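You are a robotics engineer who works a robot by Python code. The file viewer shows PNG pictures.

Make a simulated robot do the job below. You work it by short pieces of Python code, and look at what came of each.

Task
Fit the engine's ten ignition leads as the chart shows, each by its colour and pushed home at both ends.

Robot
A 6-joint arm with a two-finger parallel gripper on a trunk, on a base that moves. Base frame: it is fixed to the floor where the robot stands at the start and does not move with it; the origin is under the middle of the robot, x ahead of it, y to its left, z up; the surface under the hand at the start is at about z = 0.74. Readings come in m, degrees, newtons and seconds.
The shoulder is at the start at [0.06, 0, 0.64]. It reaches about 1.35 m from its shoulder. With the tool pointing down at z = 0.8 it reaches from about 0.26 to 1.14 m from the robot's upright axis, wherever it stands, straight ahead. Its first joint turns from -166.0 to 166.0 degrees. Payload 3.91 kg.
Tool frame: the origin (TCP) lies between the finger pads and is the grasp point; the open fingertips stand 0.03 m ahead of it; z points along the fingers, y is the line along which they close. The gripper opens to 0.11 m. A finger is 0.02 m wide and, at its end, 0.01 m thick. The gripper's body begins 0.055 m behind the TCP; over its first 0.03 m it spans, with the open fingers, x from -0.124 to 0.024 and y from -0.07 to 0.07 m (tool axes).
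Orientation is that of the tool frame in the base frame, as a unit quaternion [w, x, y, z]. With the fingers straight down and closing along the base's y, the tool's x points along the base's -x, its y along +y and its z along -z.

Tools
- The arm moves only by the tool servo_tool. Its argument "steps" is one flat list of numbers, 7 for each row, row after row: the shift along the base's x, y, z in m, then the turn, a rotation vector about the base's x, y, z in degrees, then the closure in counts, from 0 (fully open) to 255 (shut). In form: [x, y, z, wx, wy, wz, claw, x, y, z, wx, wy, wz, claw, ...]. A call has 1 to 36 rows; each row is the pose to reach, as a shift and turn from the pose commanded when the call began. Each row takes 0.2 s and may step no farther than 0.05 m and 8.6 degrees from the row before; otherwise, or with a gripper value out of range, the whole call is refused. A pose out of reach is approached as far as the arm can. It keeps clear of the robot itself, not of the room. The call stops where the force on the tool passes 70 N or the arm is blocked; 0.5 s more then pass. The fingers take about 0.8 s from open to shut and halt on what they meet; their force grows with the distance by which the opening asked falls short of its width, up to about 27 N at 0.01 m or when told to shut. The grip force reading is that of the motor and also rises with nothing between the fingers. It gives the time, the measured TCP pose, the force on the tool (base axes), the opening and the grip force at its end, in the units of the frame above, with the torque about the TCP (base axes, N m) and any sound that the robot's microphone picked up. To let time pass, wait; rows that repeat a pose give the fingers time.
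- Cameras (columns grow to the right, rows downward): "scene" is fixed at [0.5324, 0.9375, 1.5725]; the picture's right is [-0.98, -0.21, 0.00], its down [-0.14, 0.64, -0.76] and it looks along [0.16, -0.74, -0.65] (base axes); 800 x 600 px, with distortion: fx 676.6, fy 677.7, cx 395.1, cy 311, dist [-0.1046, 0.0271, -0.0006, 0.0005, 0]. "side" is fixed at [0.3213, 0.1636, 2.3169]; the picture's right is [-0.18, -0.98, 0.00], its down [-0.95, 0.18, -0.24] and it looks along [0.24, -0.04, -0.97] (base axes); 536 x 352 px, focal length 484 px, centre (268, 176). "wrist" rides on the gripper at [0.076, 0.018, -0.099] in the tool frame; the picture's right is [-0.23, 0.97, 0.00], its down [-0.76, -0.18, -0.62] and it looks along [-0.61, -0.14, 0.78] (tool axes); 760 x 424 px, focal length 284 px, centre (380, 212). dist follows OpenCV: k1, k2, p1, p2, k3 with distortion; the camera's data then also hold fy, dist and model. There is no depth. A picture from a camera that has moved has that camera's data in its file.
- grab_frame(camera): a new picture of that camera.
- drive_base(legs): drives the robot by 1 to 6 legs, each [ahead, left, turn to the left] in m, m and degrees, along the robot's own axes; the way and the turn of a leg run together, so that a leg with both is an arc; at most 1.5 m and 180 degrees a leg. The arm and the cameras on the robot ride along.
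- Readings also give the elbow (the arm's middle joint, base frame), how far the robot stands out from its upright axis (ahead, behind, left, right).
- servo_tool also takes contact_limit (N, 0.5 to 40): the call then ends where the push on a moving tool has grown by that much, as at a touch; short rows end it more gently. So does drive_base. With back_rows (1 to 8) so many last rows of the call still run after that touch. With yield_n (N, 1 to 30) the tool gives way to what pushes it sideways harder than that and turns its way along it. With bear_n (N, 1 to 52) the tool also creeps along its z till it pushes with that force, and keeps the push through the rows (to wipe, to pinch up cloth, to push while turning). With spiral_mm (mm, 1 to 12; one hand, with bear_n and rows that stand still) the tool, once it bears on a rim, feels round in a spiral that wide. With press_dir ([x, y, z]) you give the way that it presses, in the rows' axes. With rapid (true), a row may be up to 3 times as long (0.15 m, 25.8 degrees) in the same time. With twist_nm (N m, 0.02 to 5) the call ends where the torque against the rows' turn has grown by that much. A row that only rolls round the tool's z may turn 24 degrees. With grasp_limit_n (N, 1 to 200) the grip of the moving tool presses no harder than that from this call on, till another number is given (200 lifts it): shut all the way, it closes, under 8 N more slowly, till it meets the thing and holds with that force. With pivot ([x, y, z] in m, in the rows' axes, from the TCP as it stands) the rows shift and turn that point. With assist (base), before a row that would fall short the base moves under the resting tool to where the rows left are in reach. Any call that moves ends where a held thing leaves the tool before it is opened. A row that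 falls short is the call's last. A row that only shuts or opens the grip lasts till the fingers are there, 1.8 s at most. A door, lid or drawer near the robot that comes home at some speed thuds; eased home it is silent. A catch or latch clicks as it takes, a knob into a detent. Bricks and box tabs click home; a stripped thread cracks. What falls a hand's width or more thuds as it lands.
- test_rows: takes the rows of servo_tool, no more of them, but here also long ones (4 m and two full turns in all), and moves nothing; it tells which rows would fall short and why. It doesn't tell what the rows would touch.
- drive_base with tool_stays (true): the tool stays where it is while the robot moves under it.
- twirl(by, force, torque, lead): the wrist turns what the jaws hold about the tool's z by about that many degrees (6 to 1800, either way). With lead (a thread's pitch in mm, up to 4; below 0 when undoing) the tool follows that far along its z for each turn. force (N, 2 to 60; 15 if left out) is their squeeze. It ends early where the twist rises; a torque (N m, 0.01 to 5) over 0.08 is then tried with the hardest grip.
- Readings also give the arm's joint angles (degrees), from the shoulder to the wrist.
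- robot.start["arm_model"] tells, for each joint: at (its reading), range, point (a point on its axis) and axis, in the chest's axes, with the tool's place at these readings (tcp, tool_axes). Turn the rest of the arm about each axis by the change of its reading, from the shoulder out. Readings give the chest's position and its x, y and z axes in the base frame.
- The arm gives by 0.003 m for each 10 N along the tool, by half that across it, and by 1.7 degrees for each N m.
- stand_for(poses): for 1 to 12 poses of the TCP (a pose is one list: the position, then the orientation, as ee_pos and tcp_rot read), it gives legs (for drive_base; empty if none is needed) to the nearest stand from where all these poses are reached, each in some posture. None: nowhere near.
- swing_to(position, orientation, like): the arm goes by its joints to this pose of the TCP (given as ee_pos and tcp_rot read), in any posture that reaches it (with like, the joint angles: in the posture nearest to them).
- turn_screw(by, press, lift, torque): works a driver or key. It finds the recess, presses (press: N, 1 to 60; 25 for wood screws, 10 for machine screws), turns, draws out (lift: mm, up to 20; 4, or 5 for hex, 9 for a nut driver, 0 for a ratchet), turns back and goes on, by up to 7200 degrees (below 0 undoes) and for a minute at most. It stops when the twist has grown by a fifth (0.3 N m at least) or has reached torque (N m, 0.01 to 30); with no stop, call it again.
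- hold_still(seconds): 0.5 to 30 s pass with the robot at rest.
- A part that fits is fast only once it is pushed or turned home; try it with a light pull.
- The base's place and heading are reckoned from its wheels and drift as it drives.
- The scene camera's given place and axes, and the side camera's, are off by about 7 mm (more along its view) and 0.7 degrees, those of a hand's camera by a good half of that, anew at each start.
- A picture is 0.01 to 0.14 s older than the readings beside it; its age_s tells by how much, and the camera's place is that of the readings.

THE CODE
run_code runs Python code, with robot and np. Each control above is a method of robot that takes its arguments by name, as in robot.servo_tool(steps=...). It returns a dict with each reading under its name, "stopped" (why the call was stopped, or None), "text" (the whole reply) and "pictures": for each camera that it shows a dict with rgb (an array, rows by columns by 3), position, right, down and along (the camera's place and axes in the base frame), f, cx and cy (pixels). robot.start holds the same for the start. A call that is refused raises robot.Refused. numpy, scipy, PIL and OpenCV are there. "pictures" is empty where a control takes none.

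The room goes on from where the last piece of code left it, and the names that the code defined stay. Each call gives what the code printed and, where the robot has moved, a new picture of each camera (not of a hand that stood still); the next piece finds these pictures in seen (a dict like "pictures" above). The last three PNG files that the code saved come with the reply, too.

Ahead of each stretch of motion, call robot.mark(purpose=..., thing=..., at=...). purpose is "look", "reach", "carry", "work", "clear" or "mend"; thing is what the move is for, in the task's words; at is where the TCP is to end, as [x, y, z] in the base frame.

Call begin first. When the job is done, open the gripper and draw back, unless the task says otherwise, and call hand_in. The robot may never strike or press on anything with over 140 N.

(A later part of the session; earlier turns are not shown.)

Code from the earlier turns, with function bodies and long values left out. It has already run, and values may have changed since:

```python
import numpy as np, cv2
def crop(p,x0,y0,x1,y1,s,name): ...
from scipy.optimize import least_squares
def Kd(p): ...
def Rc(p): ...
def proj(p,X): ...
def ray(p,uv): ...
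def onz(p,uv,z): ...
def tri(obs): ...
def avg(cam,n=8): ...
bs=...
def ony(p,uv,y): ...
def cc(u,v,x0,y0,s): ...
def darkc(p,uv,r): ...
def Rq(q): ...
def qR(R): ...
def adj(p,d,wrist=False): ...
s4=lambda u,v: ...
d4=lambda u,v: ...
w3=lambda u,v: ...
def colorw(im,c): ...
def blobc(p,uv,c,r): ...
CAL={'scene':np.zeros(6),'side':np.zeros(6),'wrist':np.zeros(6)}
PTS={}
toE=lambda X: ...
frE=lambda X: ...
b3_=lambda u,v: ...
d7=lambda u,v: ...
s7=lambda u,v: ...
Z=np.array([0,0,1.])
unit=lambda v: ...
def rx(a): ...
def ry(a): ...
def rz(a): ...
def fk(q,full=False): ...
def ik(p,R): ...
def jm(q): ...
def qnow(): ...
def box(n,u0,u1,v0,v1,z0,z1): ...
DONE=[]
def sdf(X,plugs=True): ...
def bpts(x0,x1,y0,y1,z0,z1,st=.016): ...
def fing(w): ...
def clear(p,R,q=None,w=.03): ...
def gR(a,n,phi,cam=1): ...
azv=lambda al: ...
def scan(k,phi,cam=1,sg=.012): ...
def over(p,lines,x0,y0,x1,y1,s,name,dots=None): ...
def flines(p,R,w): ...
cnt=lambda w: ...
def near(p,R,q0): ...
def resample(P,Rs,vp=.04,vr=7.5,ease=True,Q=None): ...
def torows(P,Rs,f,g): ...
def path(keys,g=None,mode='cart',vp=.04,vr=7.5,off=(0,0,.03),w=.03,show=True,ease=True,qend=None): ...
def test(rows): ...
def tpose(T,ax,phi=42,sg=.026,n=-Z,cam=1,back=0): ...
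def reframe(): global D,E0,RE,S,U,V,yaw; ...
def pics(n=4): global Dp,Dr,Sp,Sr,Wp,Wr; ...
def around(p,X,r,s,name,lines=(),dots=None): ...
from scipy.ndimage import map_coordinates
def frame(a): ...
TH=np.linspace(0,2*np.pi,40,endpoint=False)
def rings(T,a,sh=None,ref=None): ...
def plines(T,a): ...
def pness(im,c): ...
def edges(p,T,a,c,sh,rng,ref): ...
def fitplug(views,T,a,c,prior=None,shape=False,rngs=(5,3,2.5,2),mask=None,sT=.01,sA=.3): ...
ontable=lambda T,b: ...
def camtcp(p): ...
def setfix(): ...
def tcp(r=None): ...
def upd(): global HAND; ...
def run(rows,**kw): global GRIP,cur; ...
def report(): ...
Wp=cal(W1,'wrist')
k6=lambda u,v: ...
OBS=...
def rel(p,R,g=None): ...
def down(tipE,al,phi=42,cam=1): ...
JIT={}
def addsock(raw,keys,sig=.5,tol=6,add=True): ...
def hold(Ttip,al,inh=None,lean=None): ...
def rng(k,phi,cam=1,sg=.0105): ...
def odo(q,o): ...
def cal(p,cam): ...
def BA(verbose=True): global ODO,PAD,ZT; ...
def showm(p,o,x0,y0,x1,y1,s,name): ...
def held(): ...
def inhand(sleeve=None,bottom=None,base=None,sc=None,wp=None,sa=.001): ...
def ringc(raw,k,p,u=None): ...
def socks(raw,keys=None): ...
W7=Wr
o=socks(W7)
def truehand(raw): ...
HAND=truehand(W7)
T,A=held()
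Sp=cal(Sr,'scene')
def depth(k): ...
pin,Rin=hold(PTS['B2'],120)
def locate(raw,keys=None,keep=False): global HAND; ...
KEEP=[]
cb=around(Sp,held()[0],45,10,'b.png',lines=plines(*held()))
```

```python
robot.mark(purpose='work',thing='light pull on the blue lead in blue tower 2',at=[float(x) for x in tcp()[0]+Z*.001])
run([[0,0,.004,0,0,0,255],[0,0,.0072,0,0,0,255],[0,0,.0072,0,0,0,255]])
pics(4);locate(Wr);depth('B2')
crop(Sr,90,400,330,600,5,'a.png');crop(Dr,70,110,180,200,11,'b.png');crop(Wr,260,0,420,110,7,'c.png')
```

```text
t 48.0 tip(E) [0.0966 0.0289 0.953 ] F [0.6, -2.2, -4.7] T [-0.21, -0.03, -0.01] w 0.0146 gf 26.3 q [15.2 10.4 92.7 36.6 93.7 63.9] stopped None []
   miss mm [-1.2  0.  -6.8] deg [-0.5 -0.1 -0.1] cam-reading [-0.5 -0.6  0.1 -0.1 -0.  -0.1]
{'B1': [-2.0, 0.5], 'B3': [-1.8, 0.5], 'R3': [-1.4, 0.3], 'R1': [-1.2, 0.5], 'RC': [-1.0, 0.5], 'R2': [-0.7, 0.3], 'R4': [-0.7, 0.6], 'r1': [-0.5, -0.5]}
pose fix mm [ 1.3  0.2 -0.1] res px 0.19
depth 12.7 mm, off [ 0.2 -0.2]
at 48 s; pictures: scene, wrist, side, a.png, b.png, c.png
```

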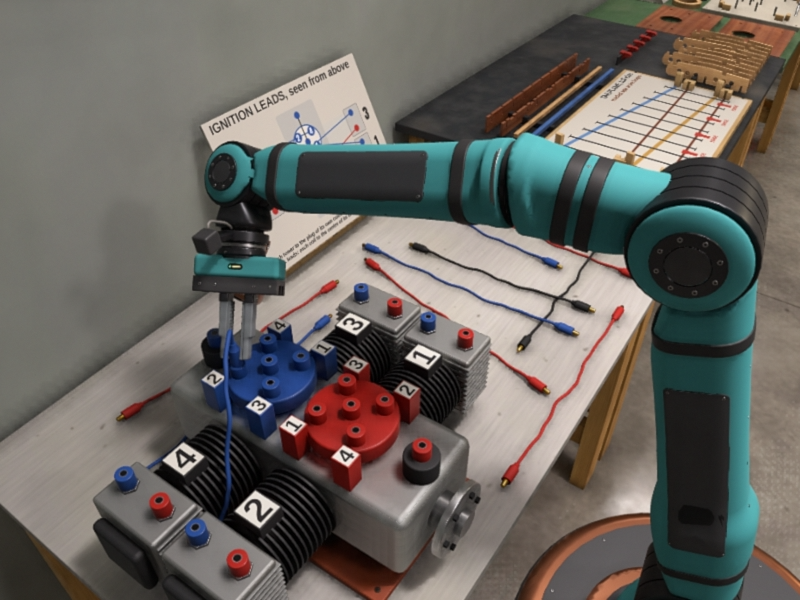

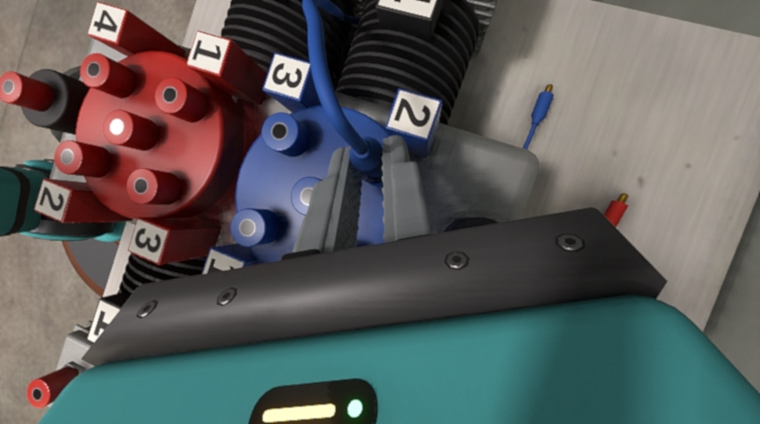

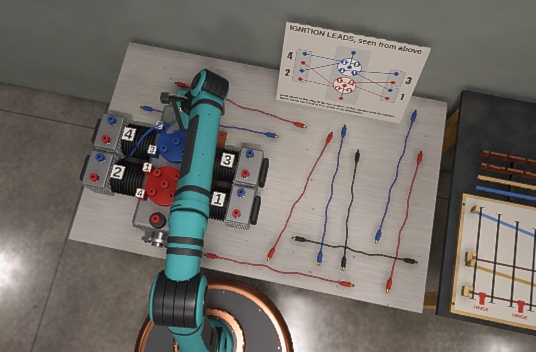

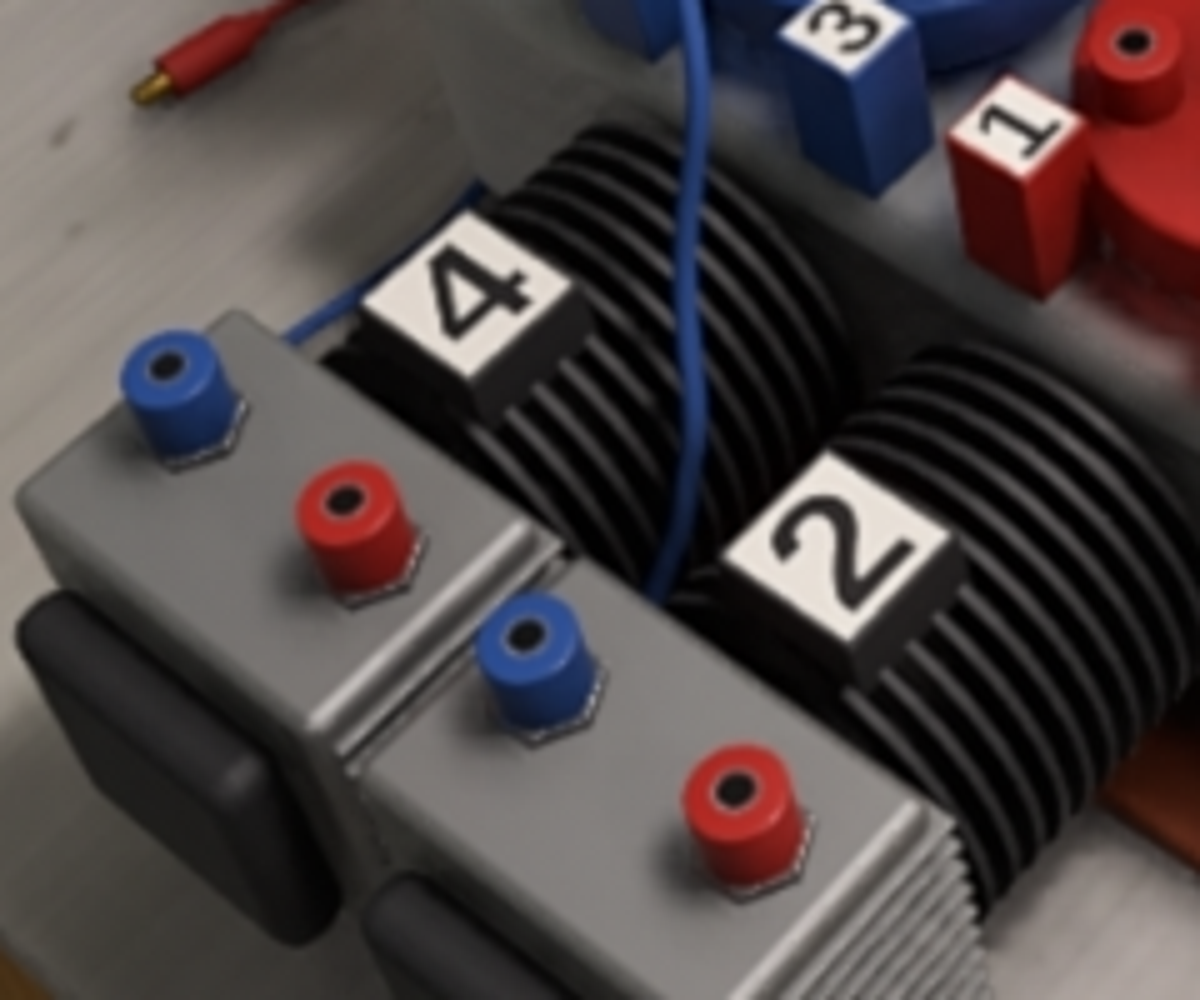

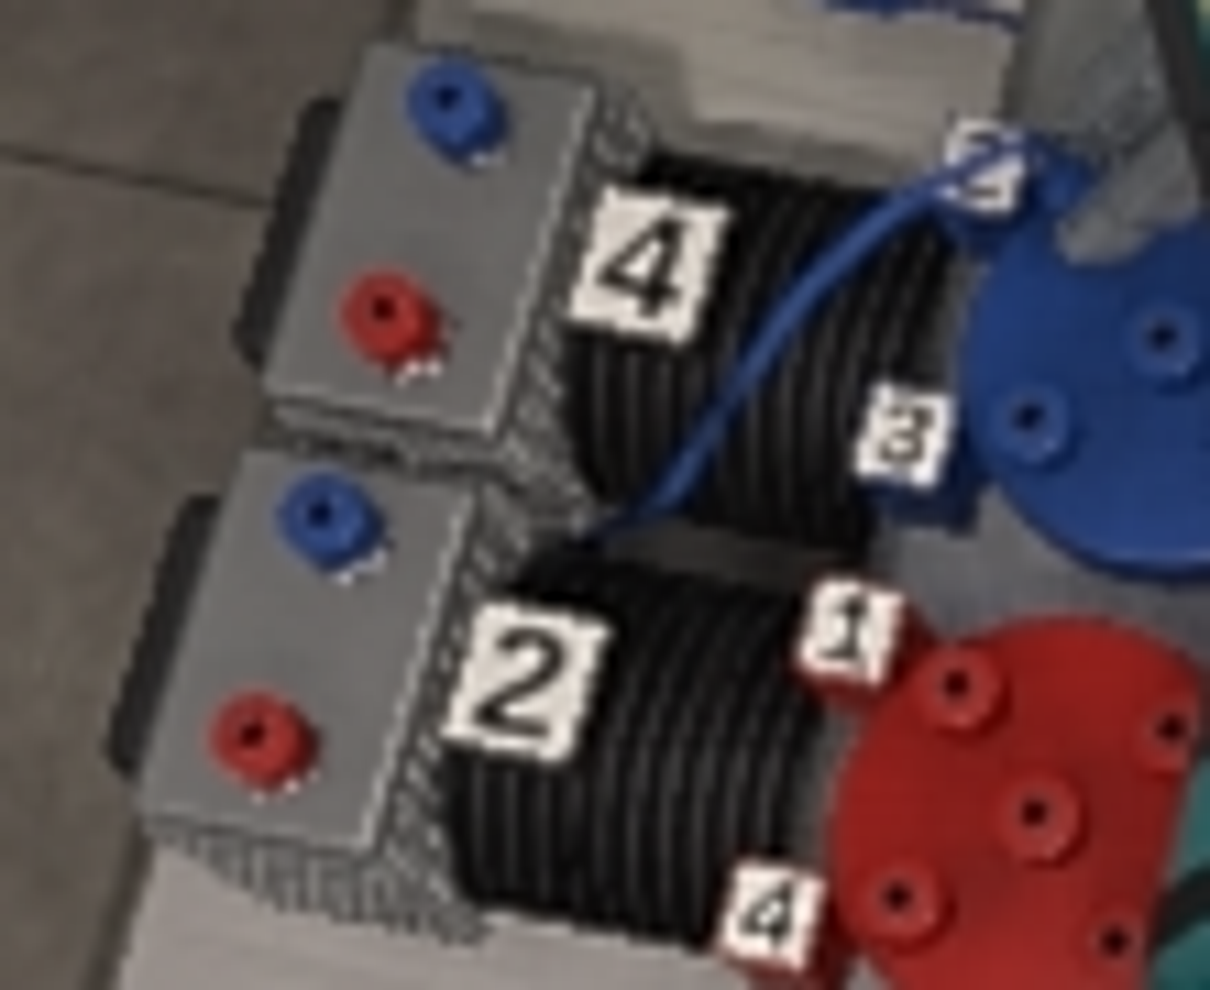

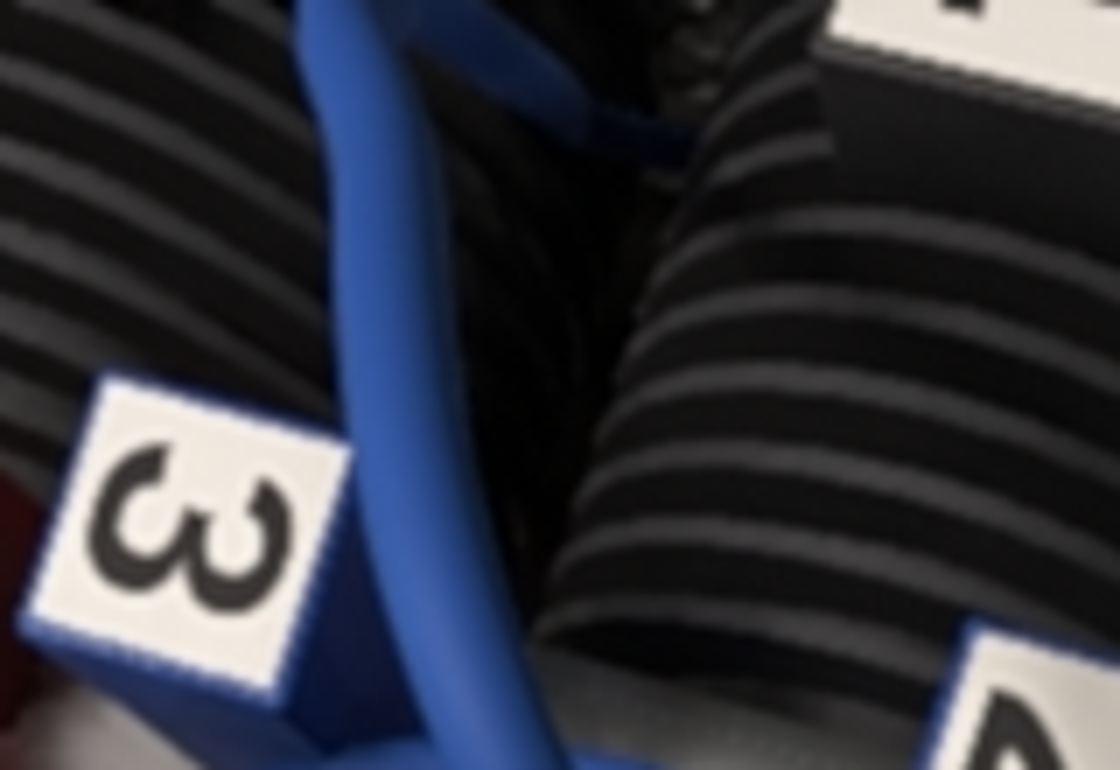

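```python
robot.mark(purpose='mend',thing='blue lead whose tail fell under the cylinder heads',at=[float(x) for x in hold(frE([.01,.22,.975]),90)[0]])
run([[0,0,h,0,0,0,255] for h in(.003,.006,.009,.012,.016,.021,.026)],contact_limit=32)
pics(2);locate(Wr);depth('B2')
ca=around(Wp,held()[0]-held()[1]*.02,30,12,'a.png',lines=plines(*held()))
cb=around(Sp,held()[0],45,10,'b.png',lines=plines(*held()))
```

```text
t 50.0 tip(E) [0.0965 0.0297 0.9805] F [0.2, 0.2, 0.0] T [0.0, -0.02, 0.02] w 0.0146 gf 27.5 q [15.3 10.  90.1 37.  96.1 65.5] stopped None ['heard: pop']
   miss mm [-1.1  0.4  1.5] deg [ 0.4 -0.1 -0.2] cam-reading [ 0.5 -0.4 -1.2  0.2  0.  -0.1]
{'B1': [-0.1, -1.4], 'B3': [-0.1, -1.0], 'R3': [0.4, -1.5], 'R1': [0.4, -1.1], 'RC': [0.5, -1.3], 'R2': [0.8, -1.6], 'R4': [0.7, -1.2], 'Rcoil': [1.1, -1.5]}
pose fix mm [ 0.4 -0.7  0.5] res px 0.12
depth -15.4 mm, off [-0.5 -0.2]
a.png crop 343 131 12
b.png crop 190 310 10
at 50 s; pictures: scene, wrist, side, a.png, b.png
```

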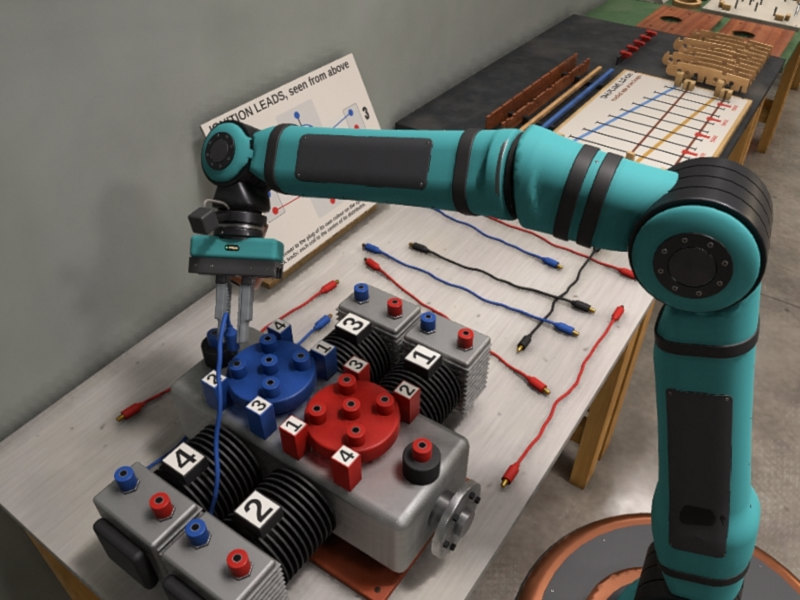

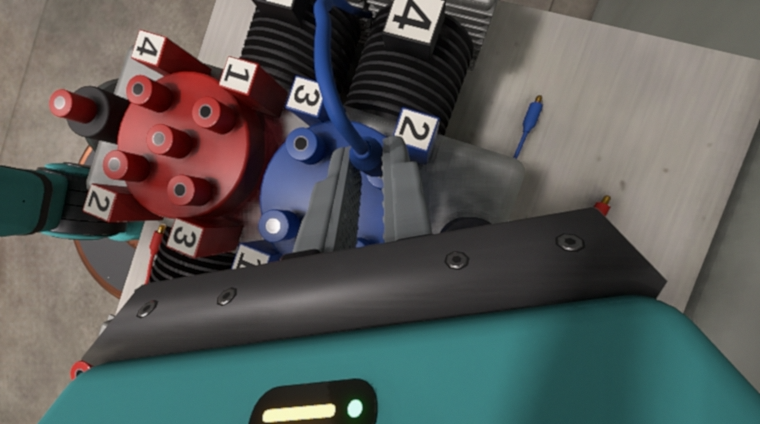

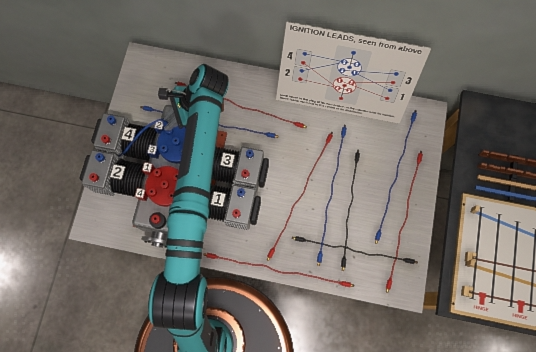

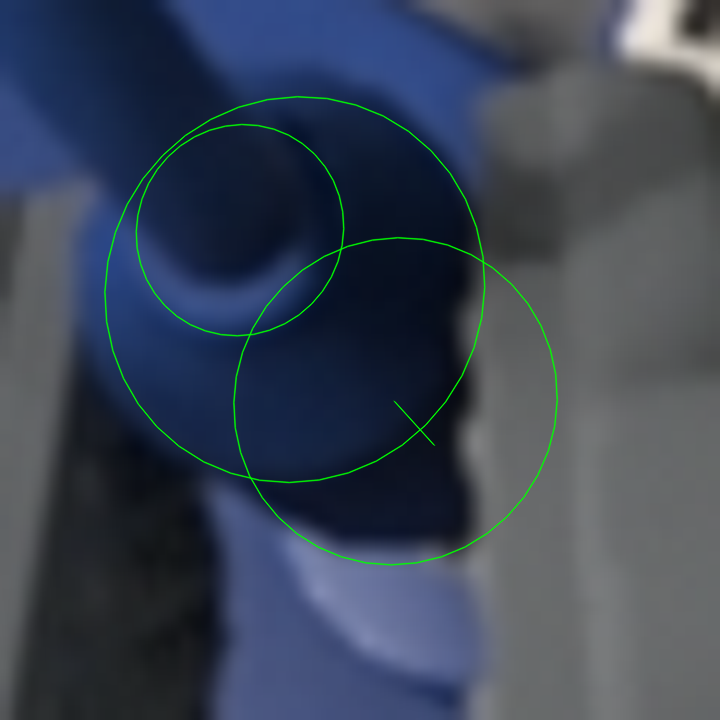

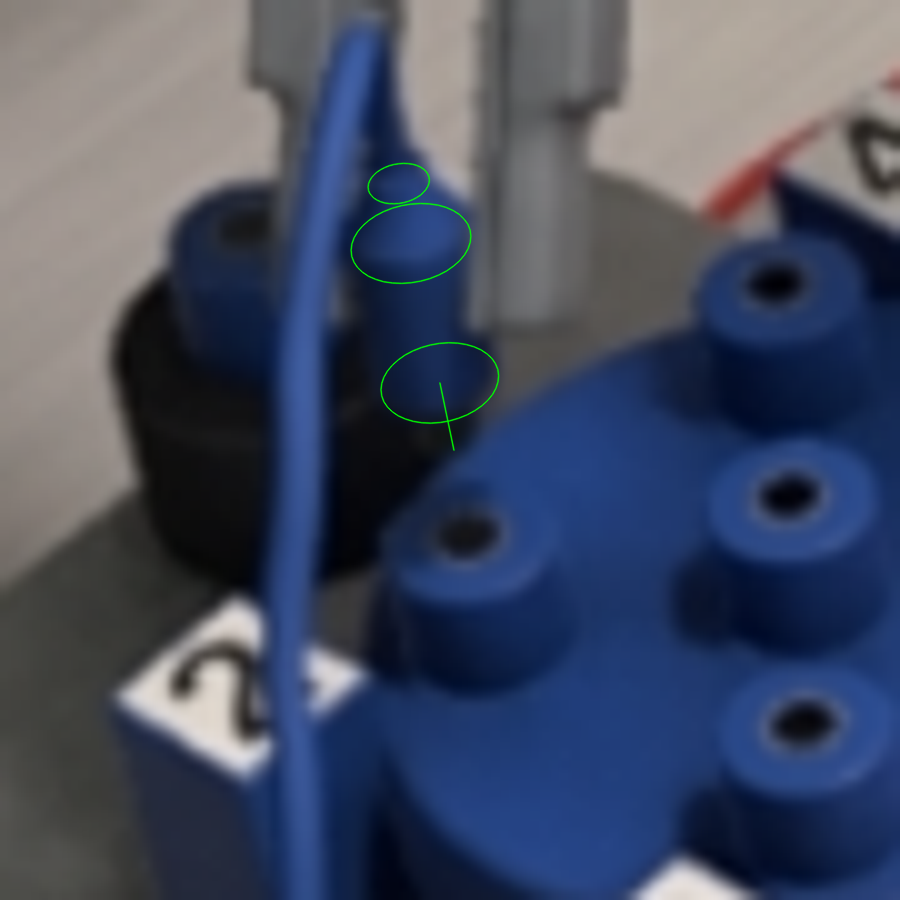

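```python
keys=[hold(frE([.05,.07,.978]),105),hold(frE([.012,.14,.98]),92),hold(frE([.01,.235,.98]),90)]
rows=path(keys,g=255,vp=.015,vr=5);run(rows);pics(2)
crop(Sr,40,380,330,600,4,'a.png');crop(Dr,50,100,160,190,10,'b.png')
```

```text
rows 18 joint margin 19 min|J6| 65 end [ -5.   1. 100.  39.  65. 105.] hand 0.041 copper/B4 @42% fingers 0.031 BC @0%
t 54.2 tip(E) [0.0097 0.2369 1.0006] F [-0.8, -0.1, 0.0] T [-0.05, 0.02, -0.02] w 0.0146 gf 26.9 q [ -4.9   0.2  99.6  39.   65.  105.1] stopped None []
   miss mm [ 0.5  1.9 -0.8] deg [-0.2  0.1 -0. ] cam-reading [ 1.3 -0.2 -2.   0.1 -0.2 -0.3]
at 54 s; pictures: scene, wrist, side, a.png, b.png
```

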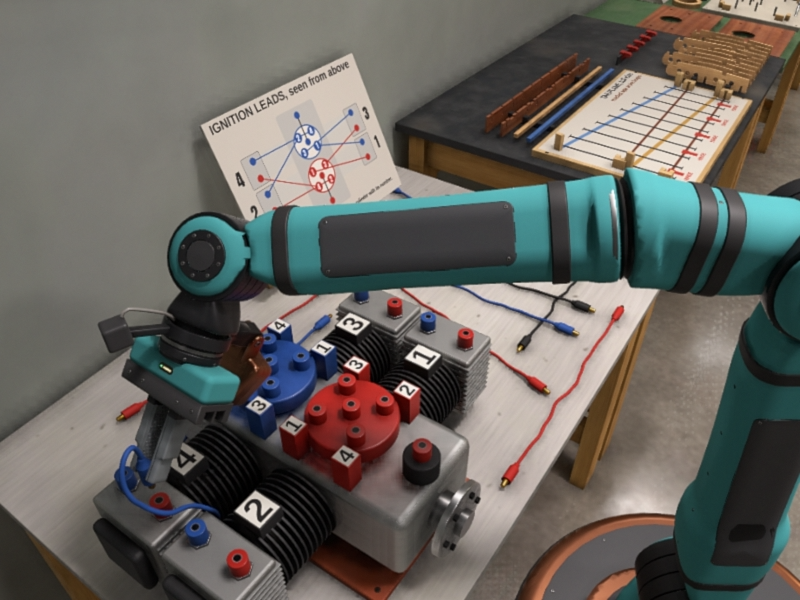

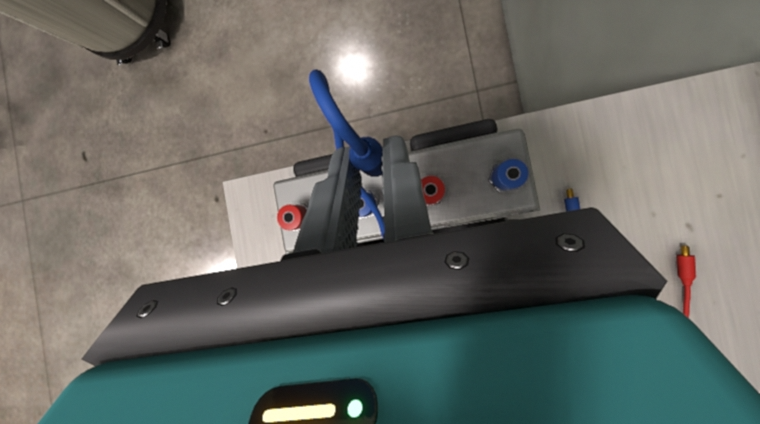

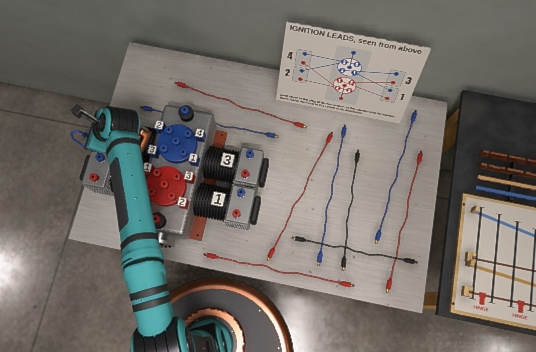

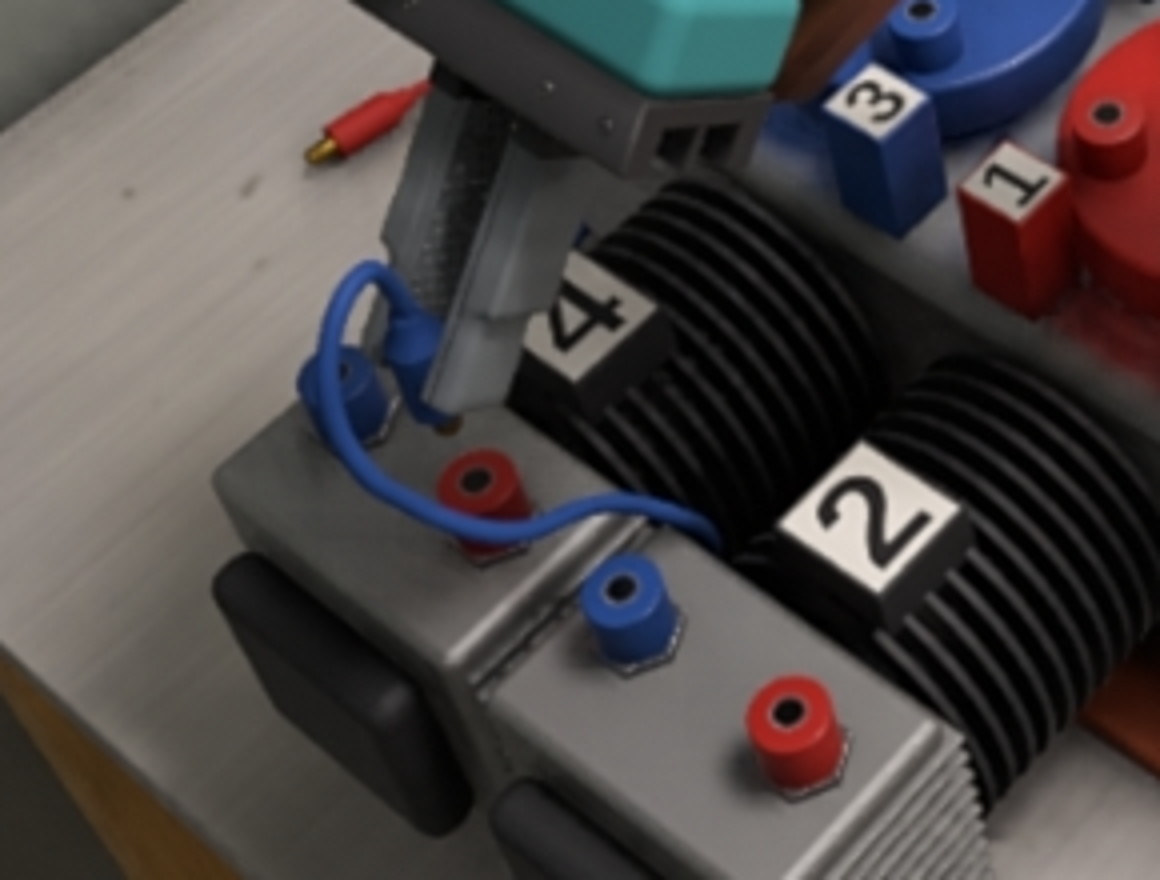

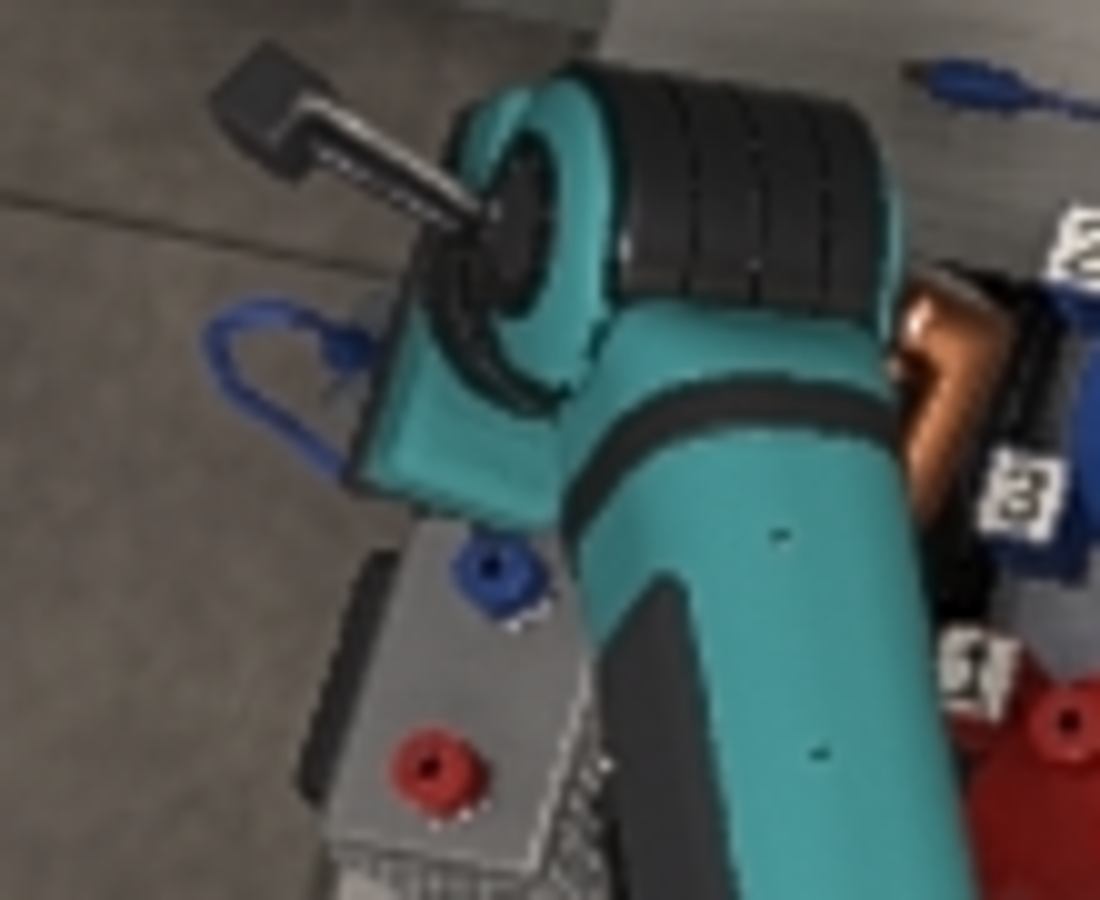

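```python
W8=Wr;locate(W8,keep=True)
keys=[hold(frE([.012,.32,.985]),120),hold(frE([.014,.42,1.0]),150)]
rows=path(keys,g=255,vp=.012,vr=5);run(rows,contact_limit=4);pics(2)
crop(Sr,0,380,330,600,4,'a.png');crop(Dr,20,80,180,200,7,'b.png')
```

```text
{'b4': [-0.8, -1.8], 'r2': [0.2, -2.0]}
pose fix mm [-0.5 -1.3  0.8] res px 0.08
rows 18 joint margin 11 min|J6| 65 end [-16.  27.  63.  38. 104.  74.] hand 0.051 copper/post @0% fingers 0.081 r4 @0%
t 62.4 tip(E) [0.0119 0.4093 1.017 ] F [-1.6, -2.1, -1.9] T [0.04, -0.05, 0.07] w 0.0146 gf 27.0 q [-15.5  24.1  66.5  38.7 100.8  75. ] stopped stopped in row 17: the force on the tool changed by as much as was asked; the commanded pose now lies on the row's line, as far along as the tool got ["stopped in row 17: the force on the tool changed by as much as was asked; the commanded pose now lies on the row's line, as far along as the tool got"]
   miss mm [ -7.1 -10.   -4.5] deg [ 0.2 -0.2 -3.8] cam-reading [-0.2  0.  -1.1  0.2  0.1  0. ]
at 62 s; pictures: scene, wrist, side, a.png, b.png
```

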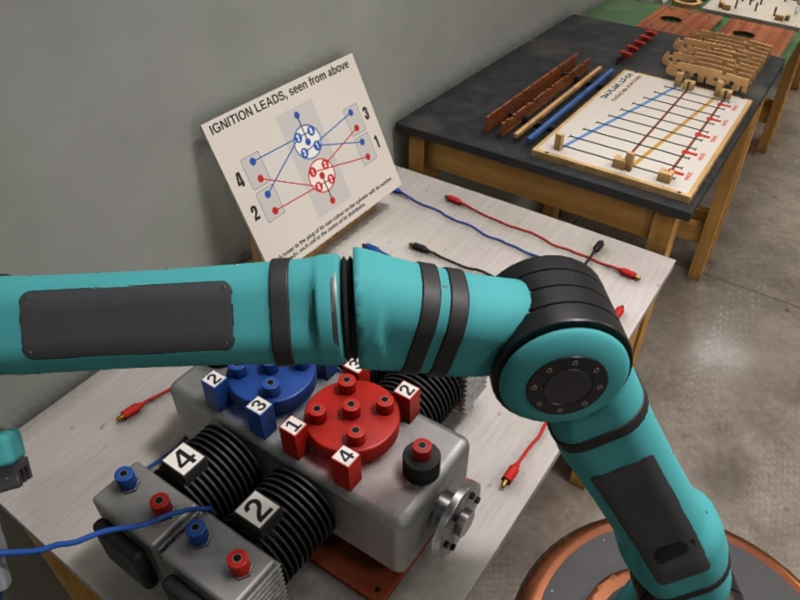

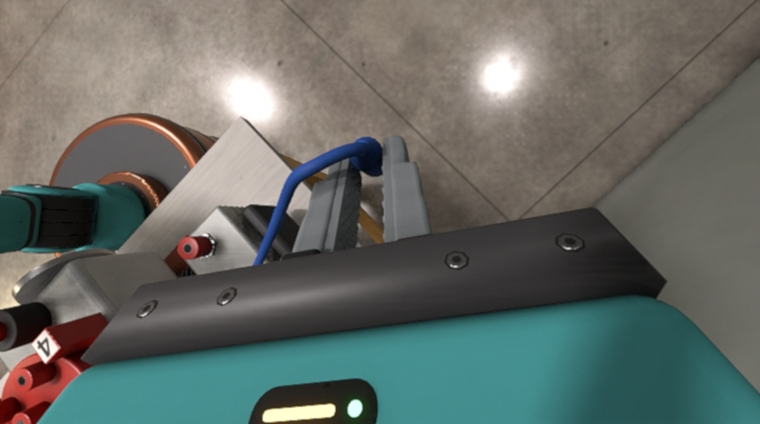

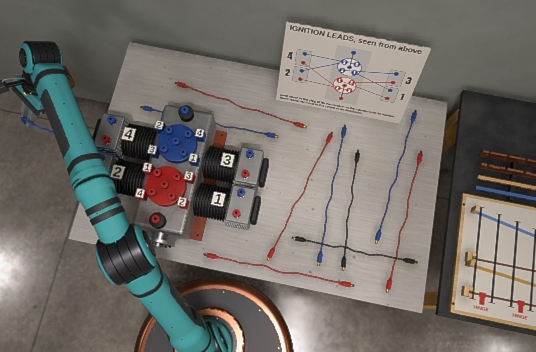

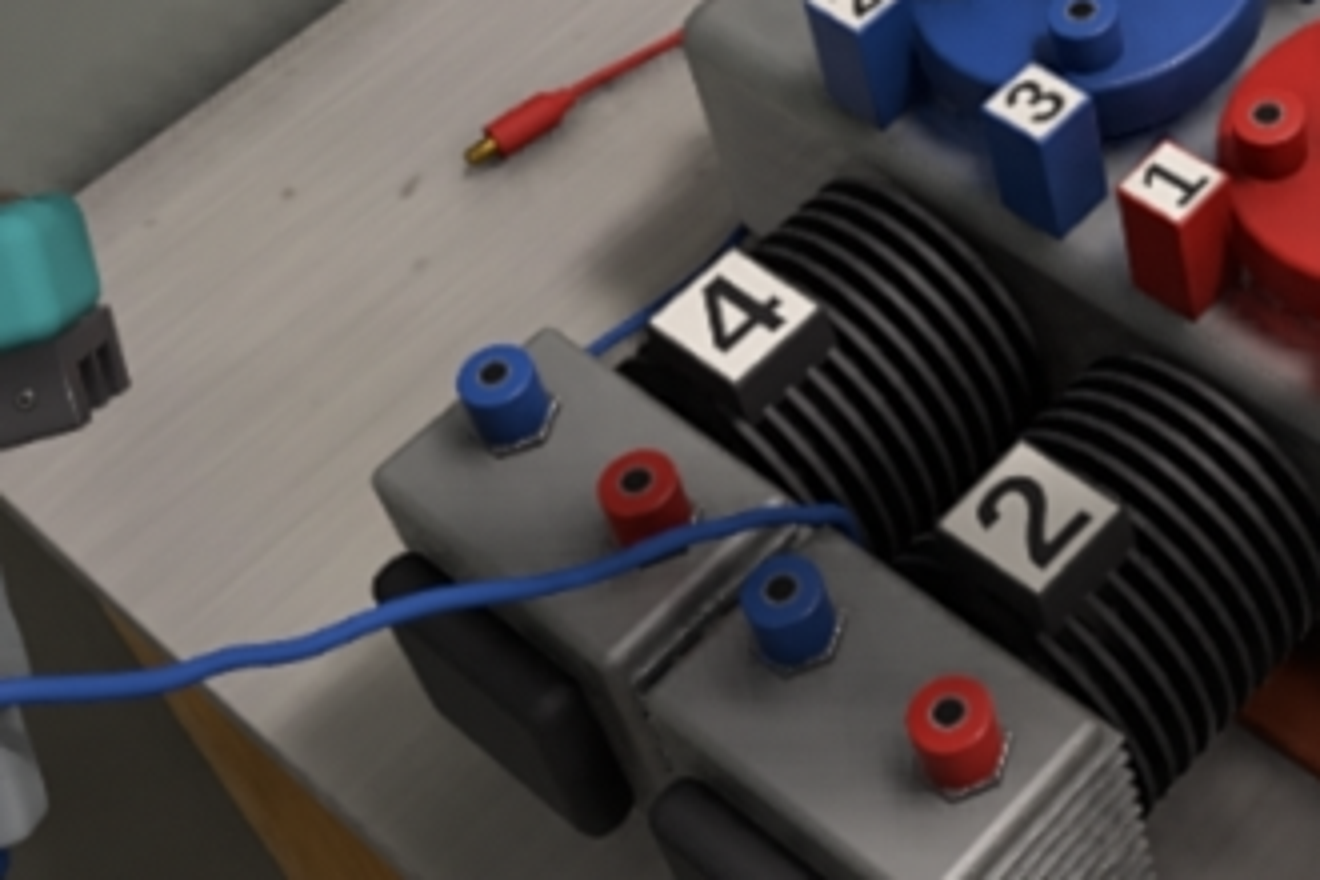

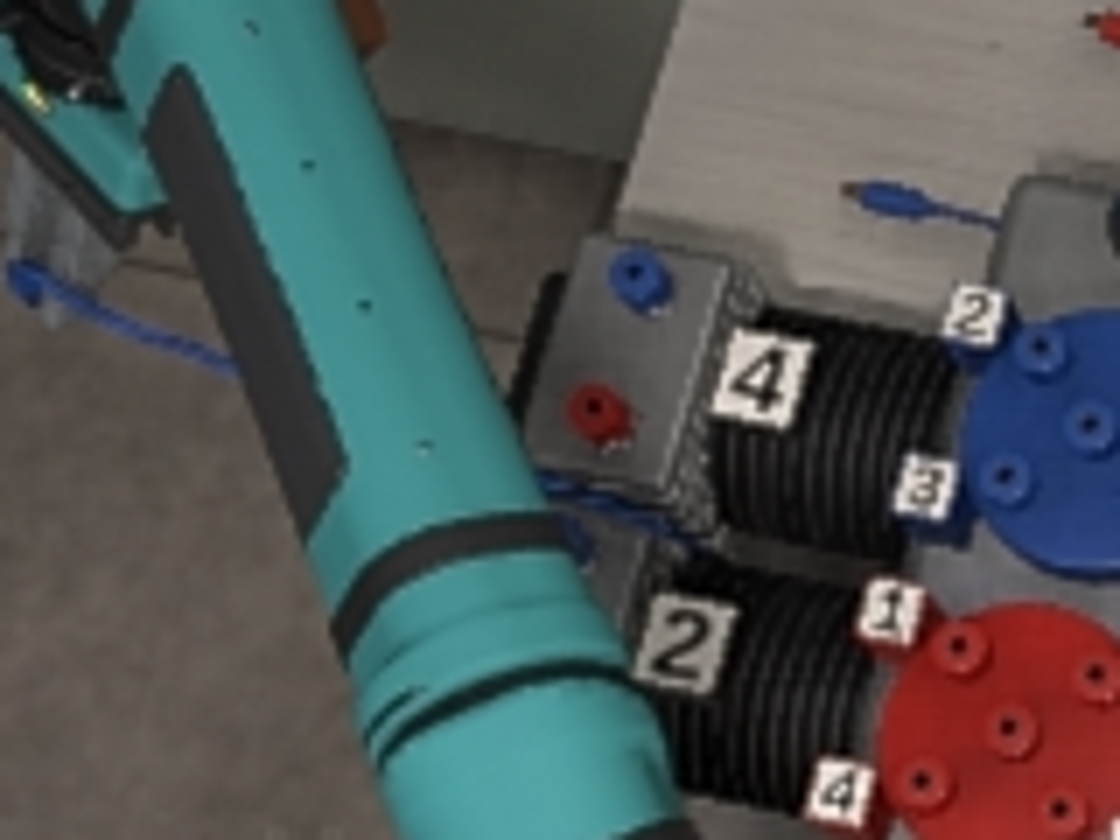

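```python
pics(8)
crop(Sr,170,485,250,545,14,'a.png');crop(Dr,95,135,145,175,22,'b.png')
sa=lambda u,v:cc(u,v,0,380,4)
for uv in((780,517),(820,512),(845,520),(640,555),(400,607)):
    print(uv,[toE(onz(Sp,sa(*uv),z))[:2] for z in(.89,.90,.92)])
print('slot',toE(onz(Sp,sa(812,527),.885)),toE(onz(Sp,sa(640,690),.885)))
for k in('b2','r4'):print(toE(PTS[k]))
crop(W8,330,150,420,250,11,'c.png')
```

```text
(780, 517) [array([0.013 , 0.1973]), array([0.0064, 0.2007]), array([-0.0068,  0.2075])]
(820, 512) [array([0.0046, 0.1892]), array([-0.0018,  0.1927]), array([-0.0147,  0.1998])]
(845, 520) [array([-0.0033,  0.1868]), array([-0.0097,  0.1904]), array([-0.0223,  0.1976])]
(640, 555) [array([0.0367, 0.2302]), array([0.0297, 0.2331]), array([0.0159, 0.239 ])]
(400, 607) [array([0.0799, 0.283 ]), array([0.0723, 0.2851]), array([0.0571, 0.2894])]
slot [0.006  0.1924 0.885 ] [0.0066 0.2582 0.885 ]
[-0.0202  0.2215  0.9144]
[0.0399 0.2214 0.9143]
at 62 s; pictures: a.png, b.png, c.png
```

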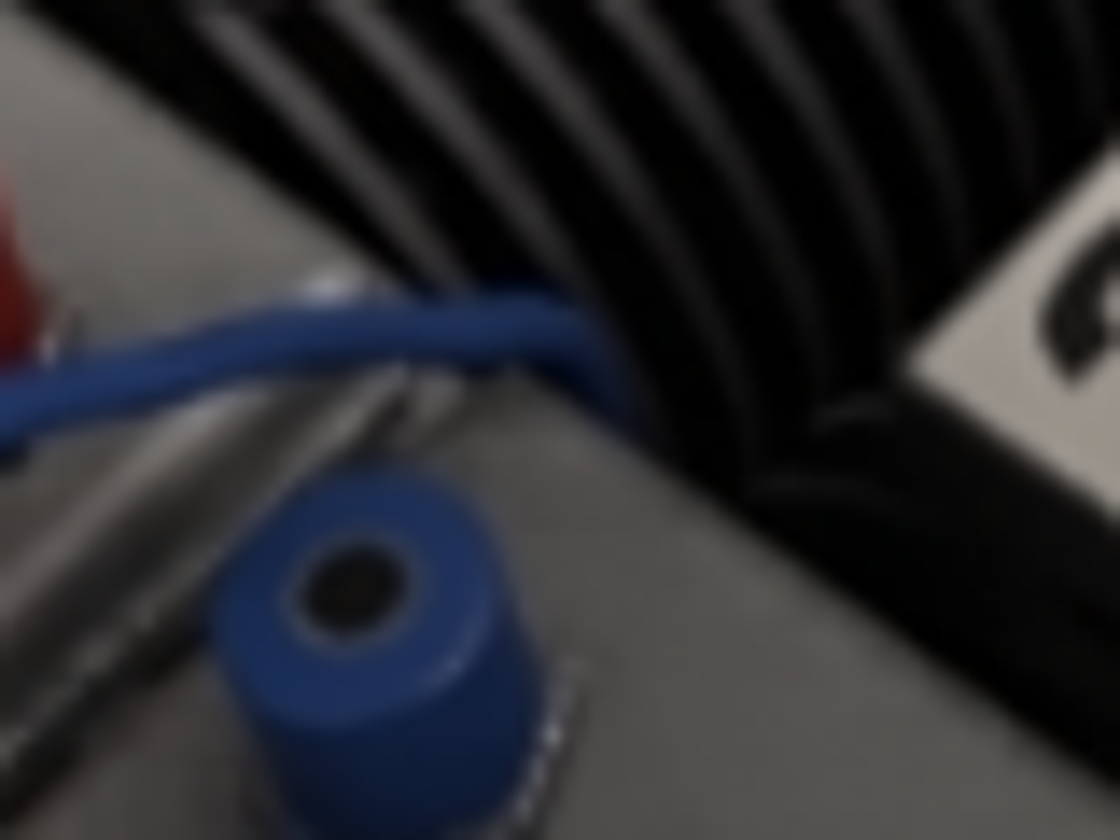

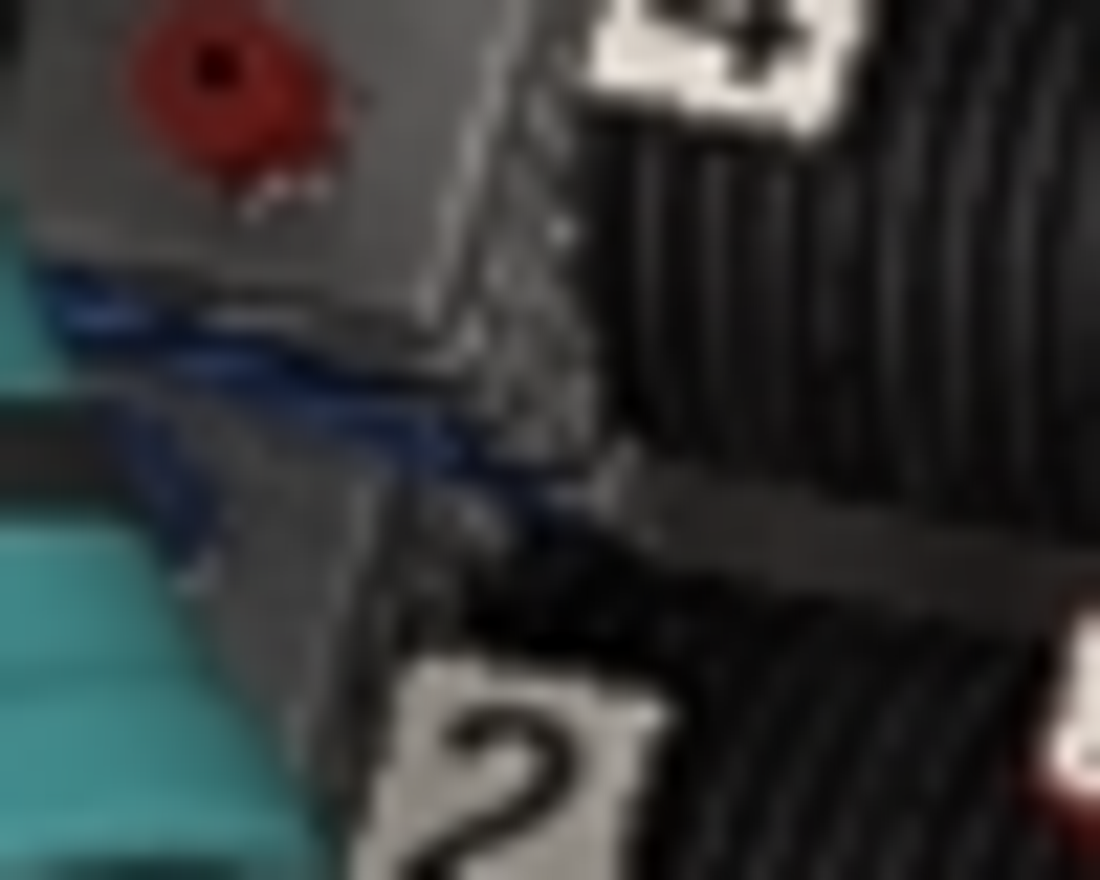

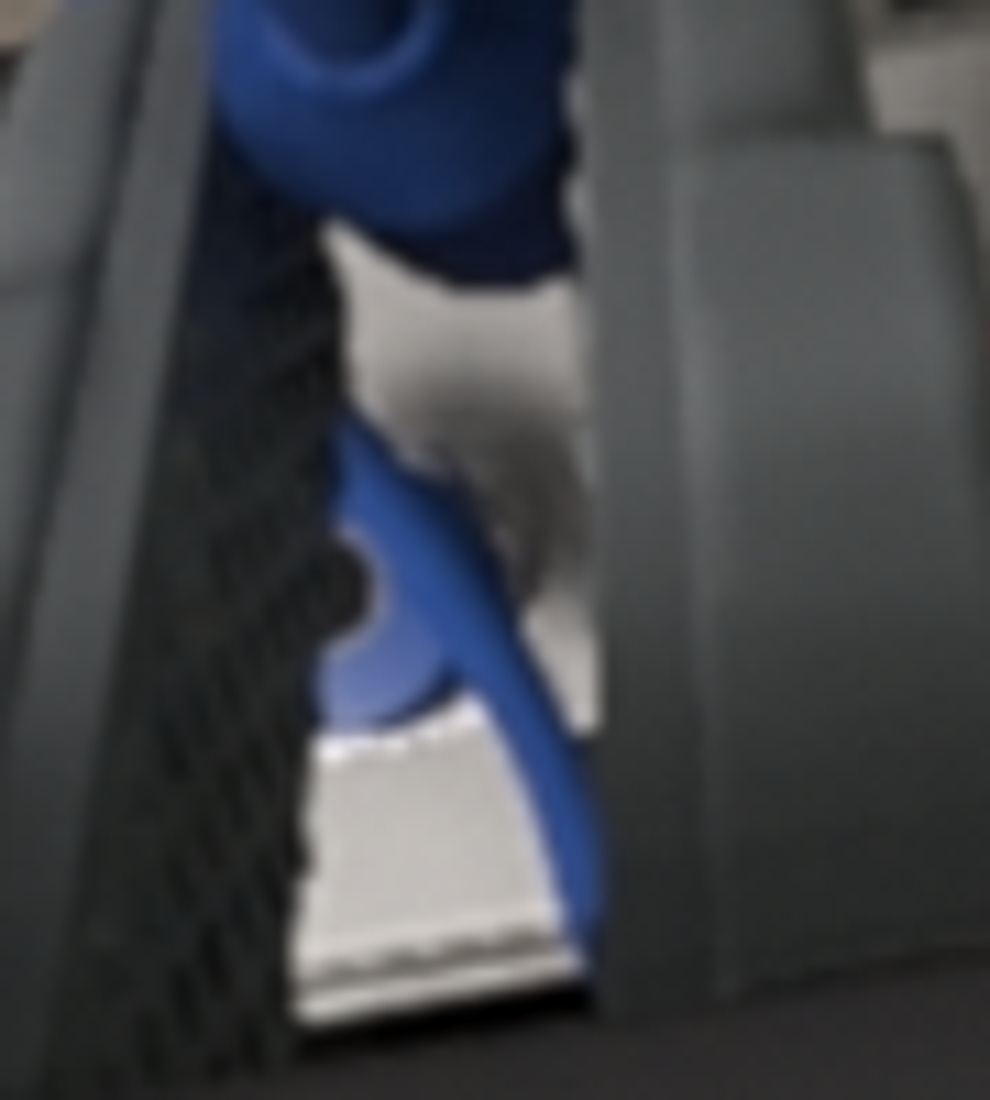

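```python
def sleevepose(XE,al,tilt):
    a=-Z*np.cos(np.radians(tilt))-azv(al)*np.sin(np.radians(tilt));return hold(frE(XE)+a*.046,al,lean=a)
T,A=held();print(toE(T-A*.046))
ed=np.array([.002,.188,.889])
keys=[sleevepose(ed+.262*unit([.13,.62,.77]),155,12),sleevepose(ed+.262*unit([.17,.33,.93]),165,25)]
rows=path(keys,g=255,vp=.012,vr=4);run(rows,contact_limit=5);pics(2)
crop(Sr,0,300,330,600,4,'a.png')
```

```text
[0.0119 0.4091 1.0415]
rows 16 joint margin 3 min|J6| 101 end [-13.  21.  57.  13. 112.  54.] hand 0.082 arm/flange @30% fingers 0.173 head2 @0%
t 70.2 tip(E) [0.0578 0.2692 1.1108] F [-0.1, -0.8, -2.8] T [0.02, -0.11, 0.08] w 0.0146 gf 27.3 q [-12.5  20.4  57.1  12.3 111.9  53.8] stopped None []
   miss mm [ 0.3 -2.7  0.7] deg [-0.3  0.1 -0.3] cam-reading [-0.7 -2.6 -1.2  0.   0.  -0.2]
at 70 s; pictures: scene, wrist, side, a.png
```

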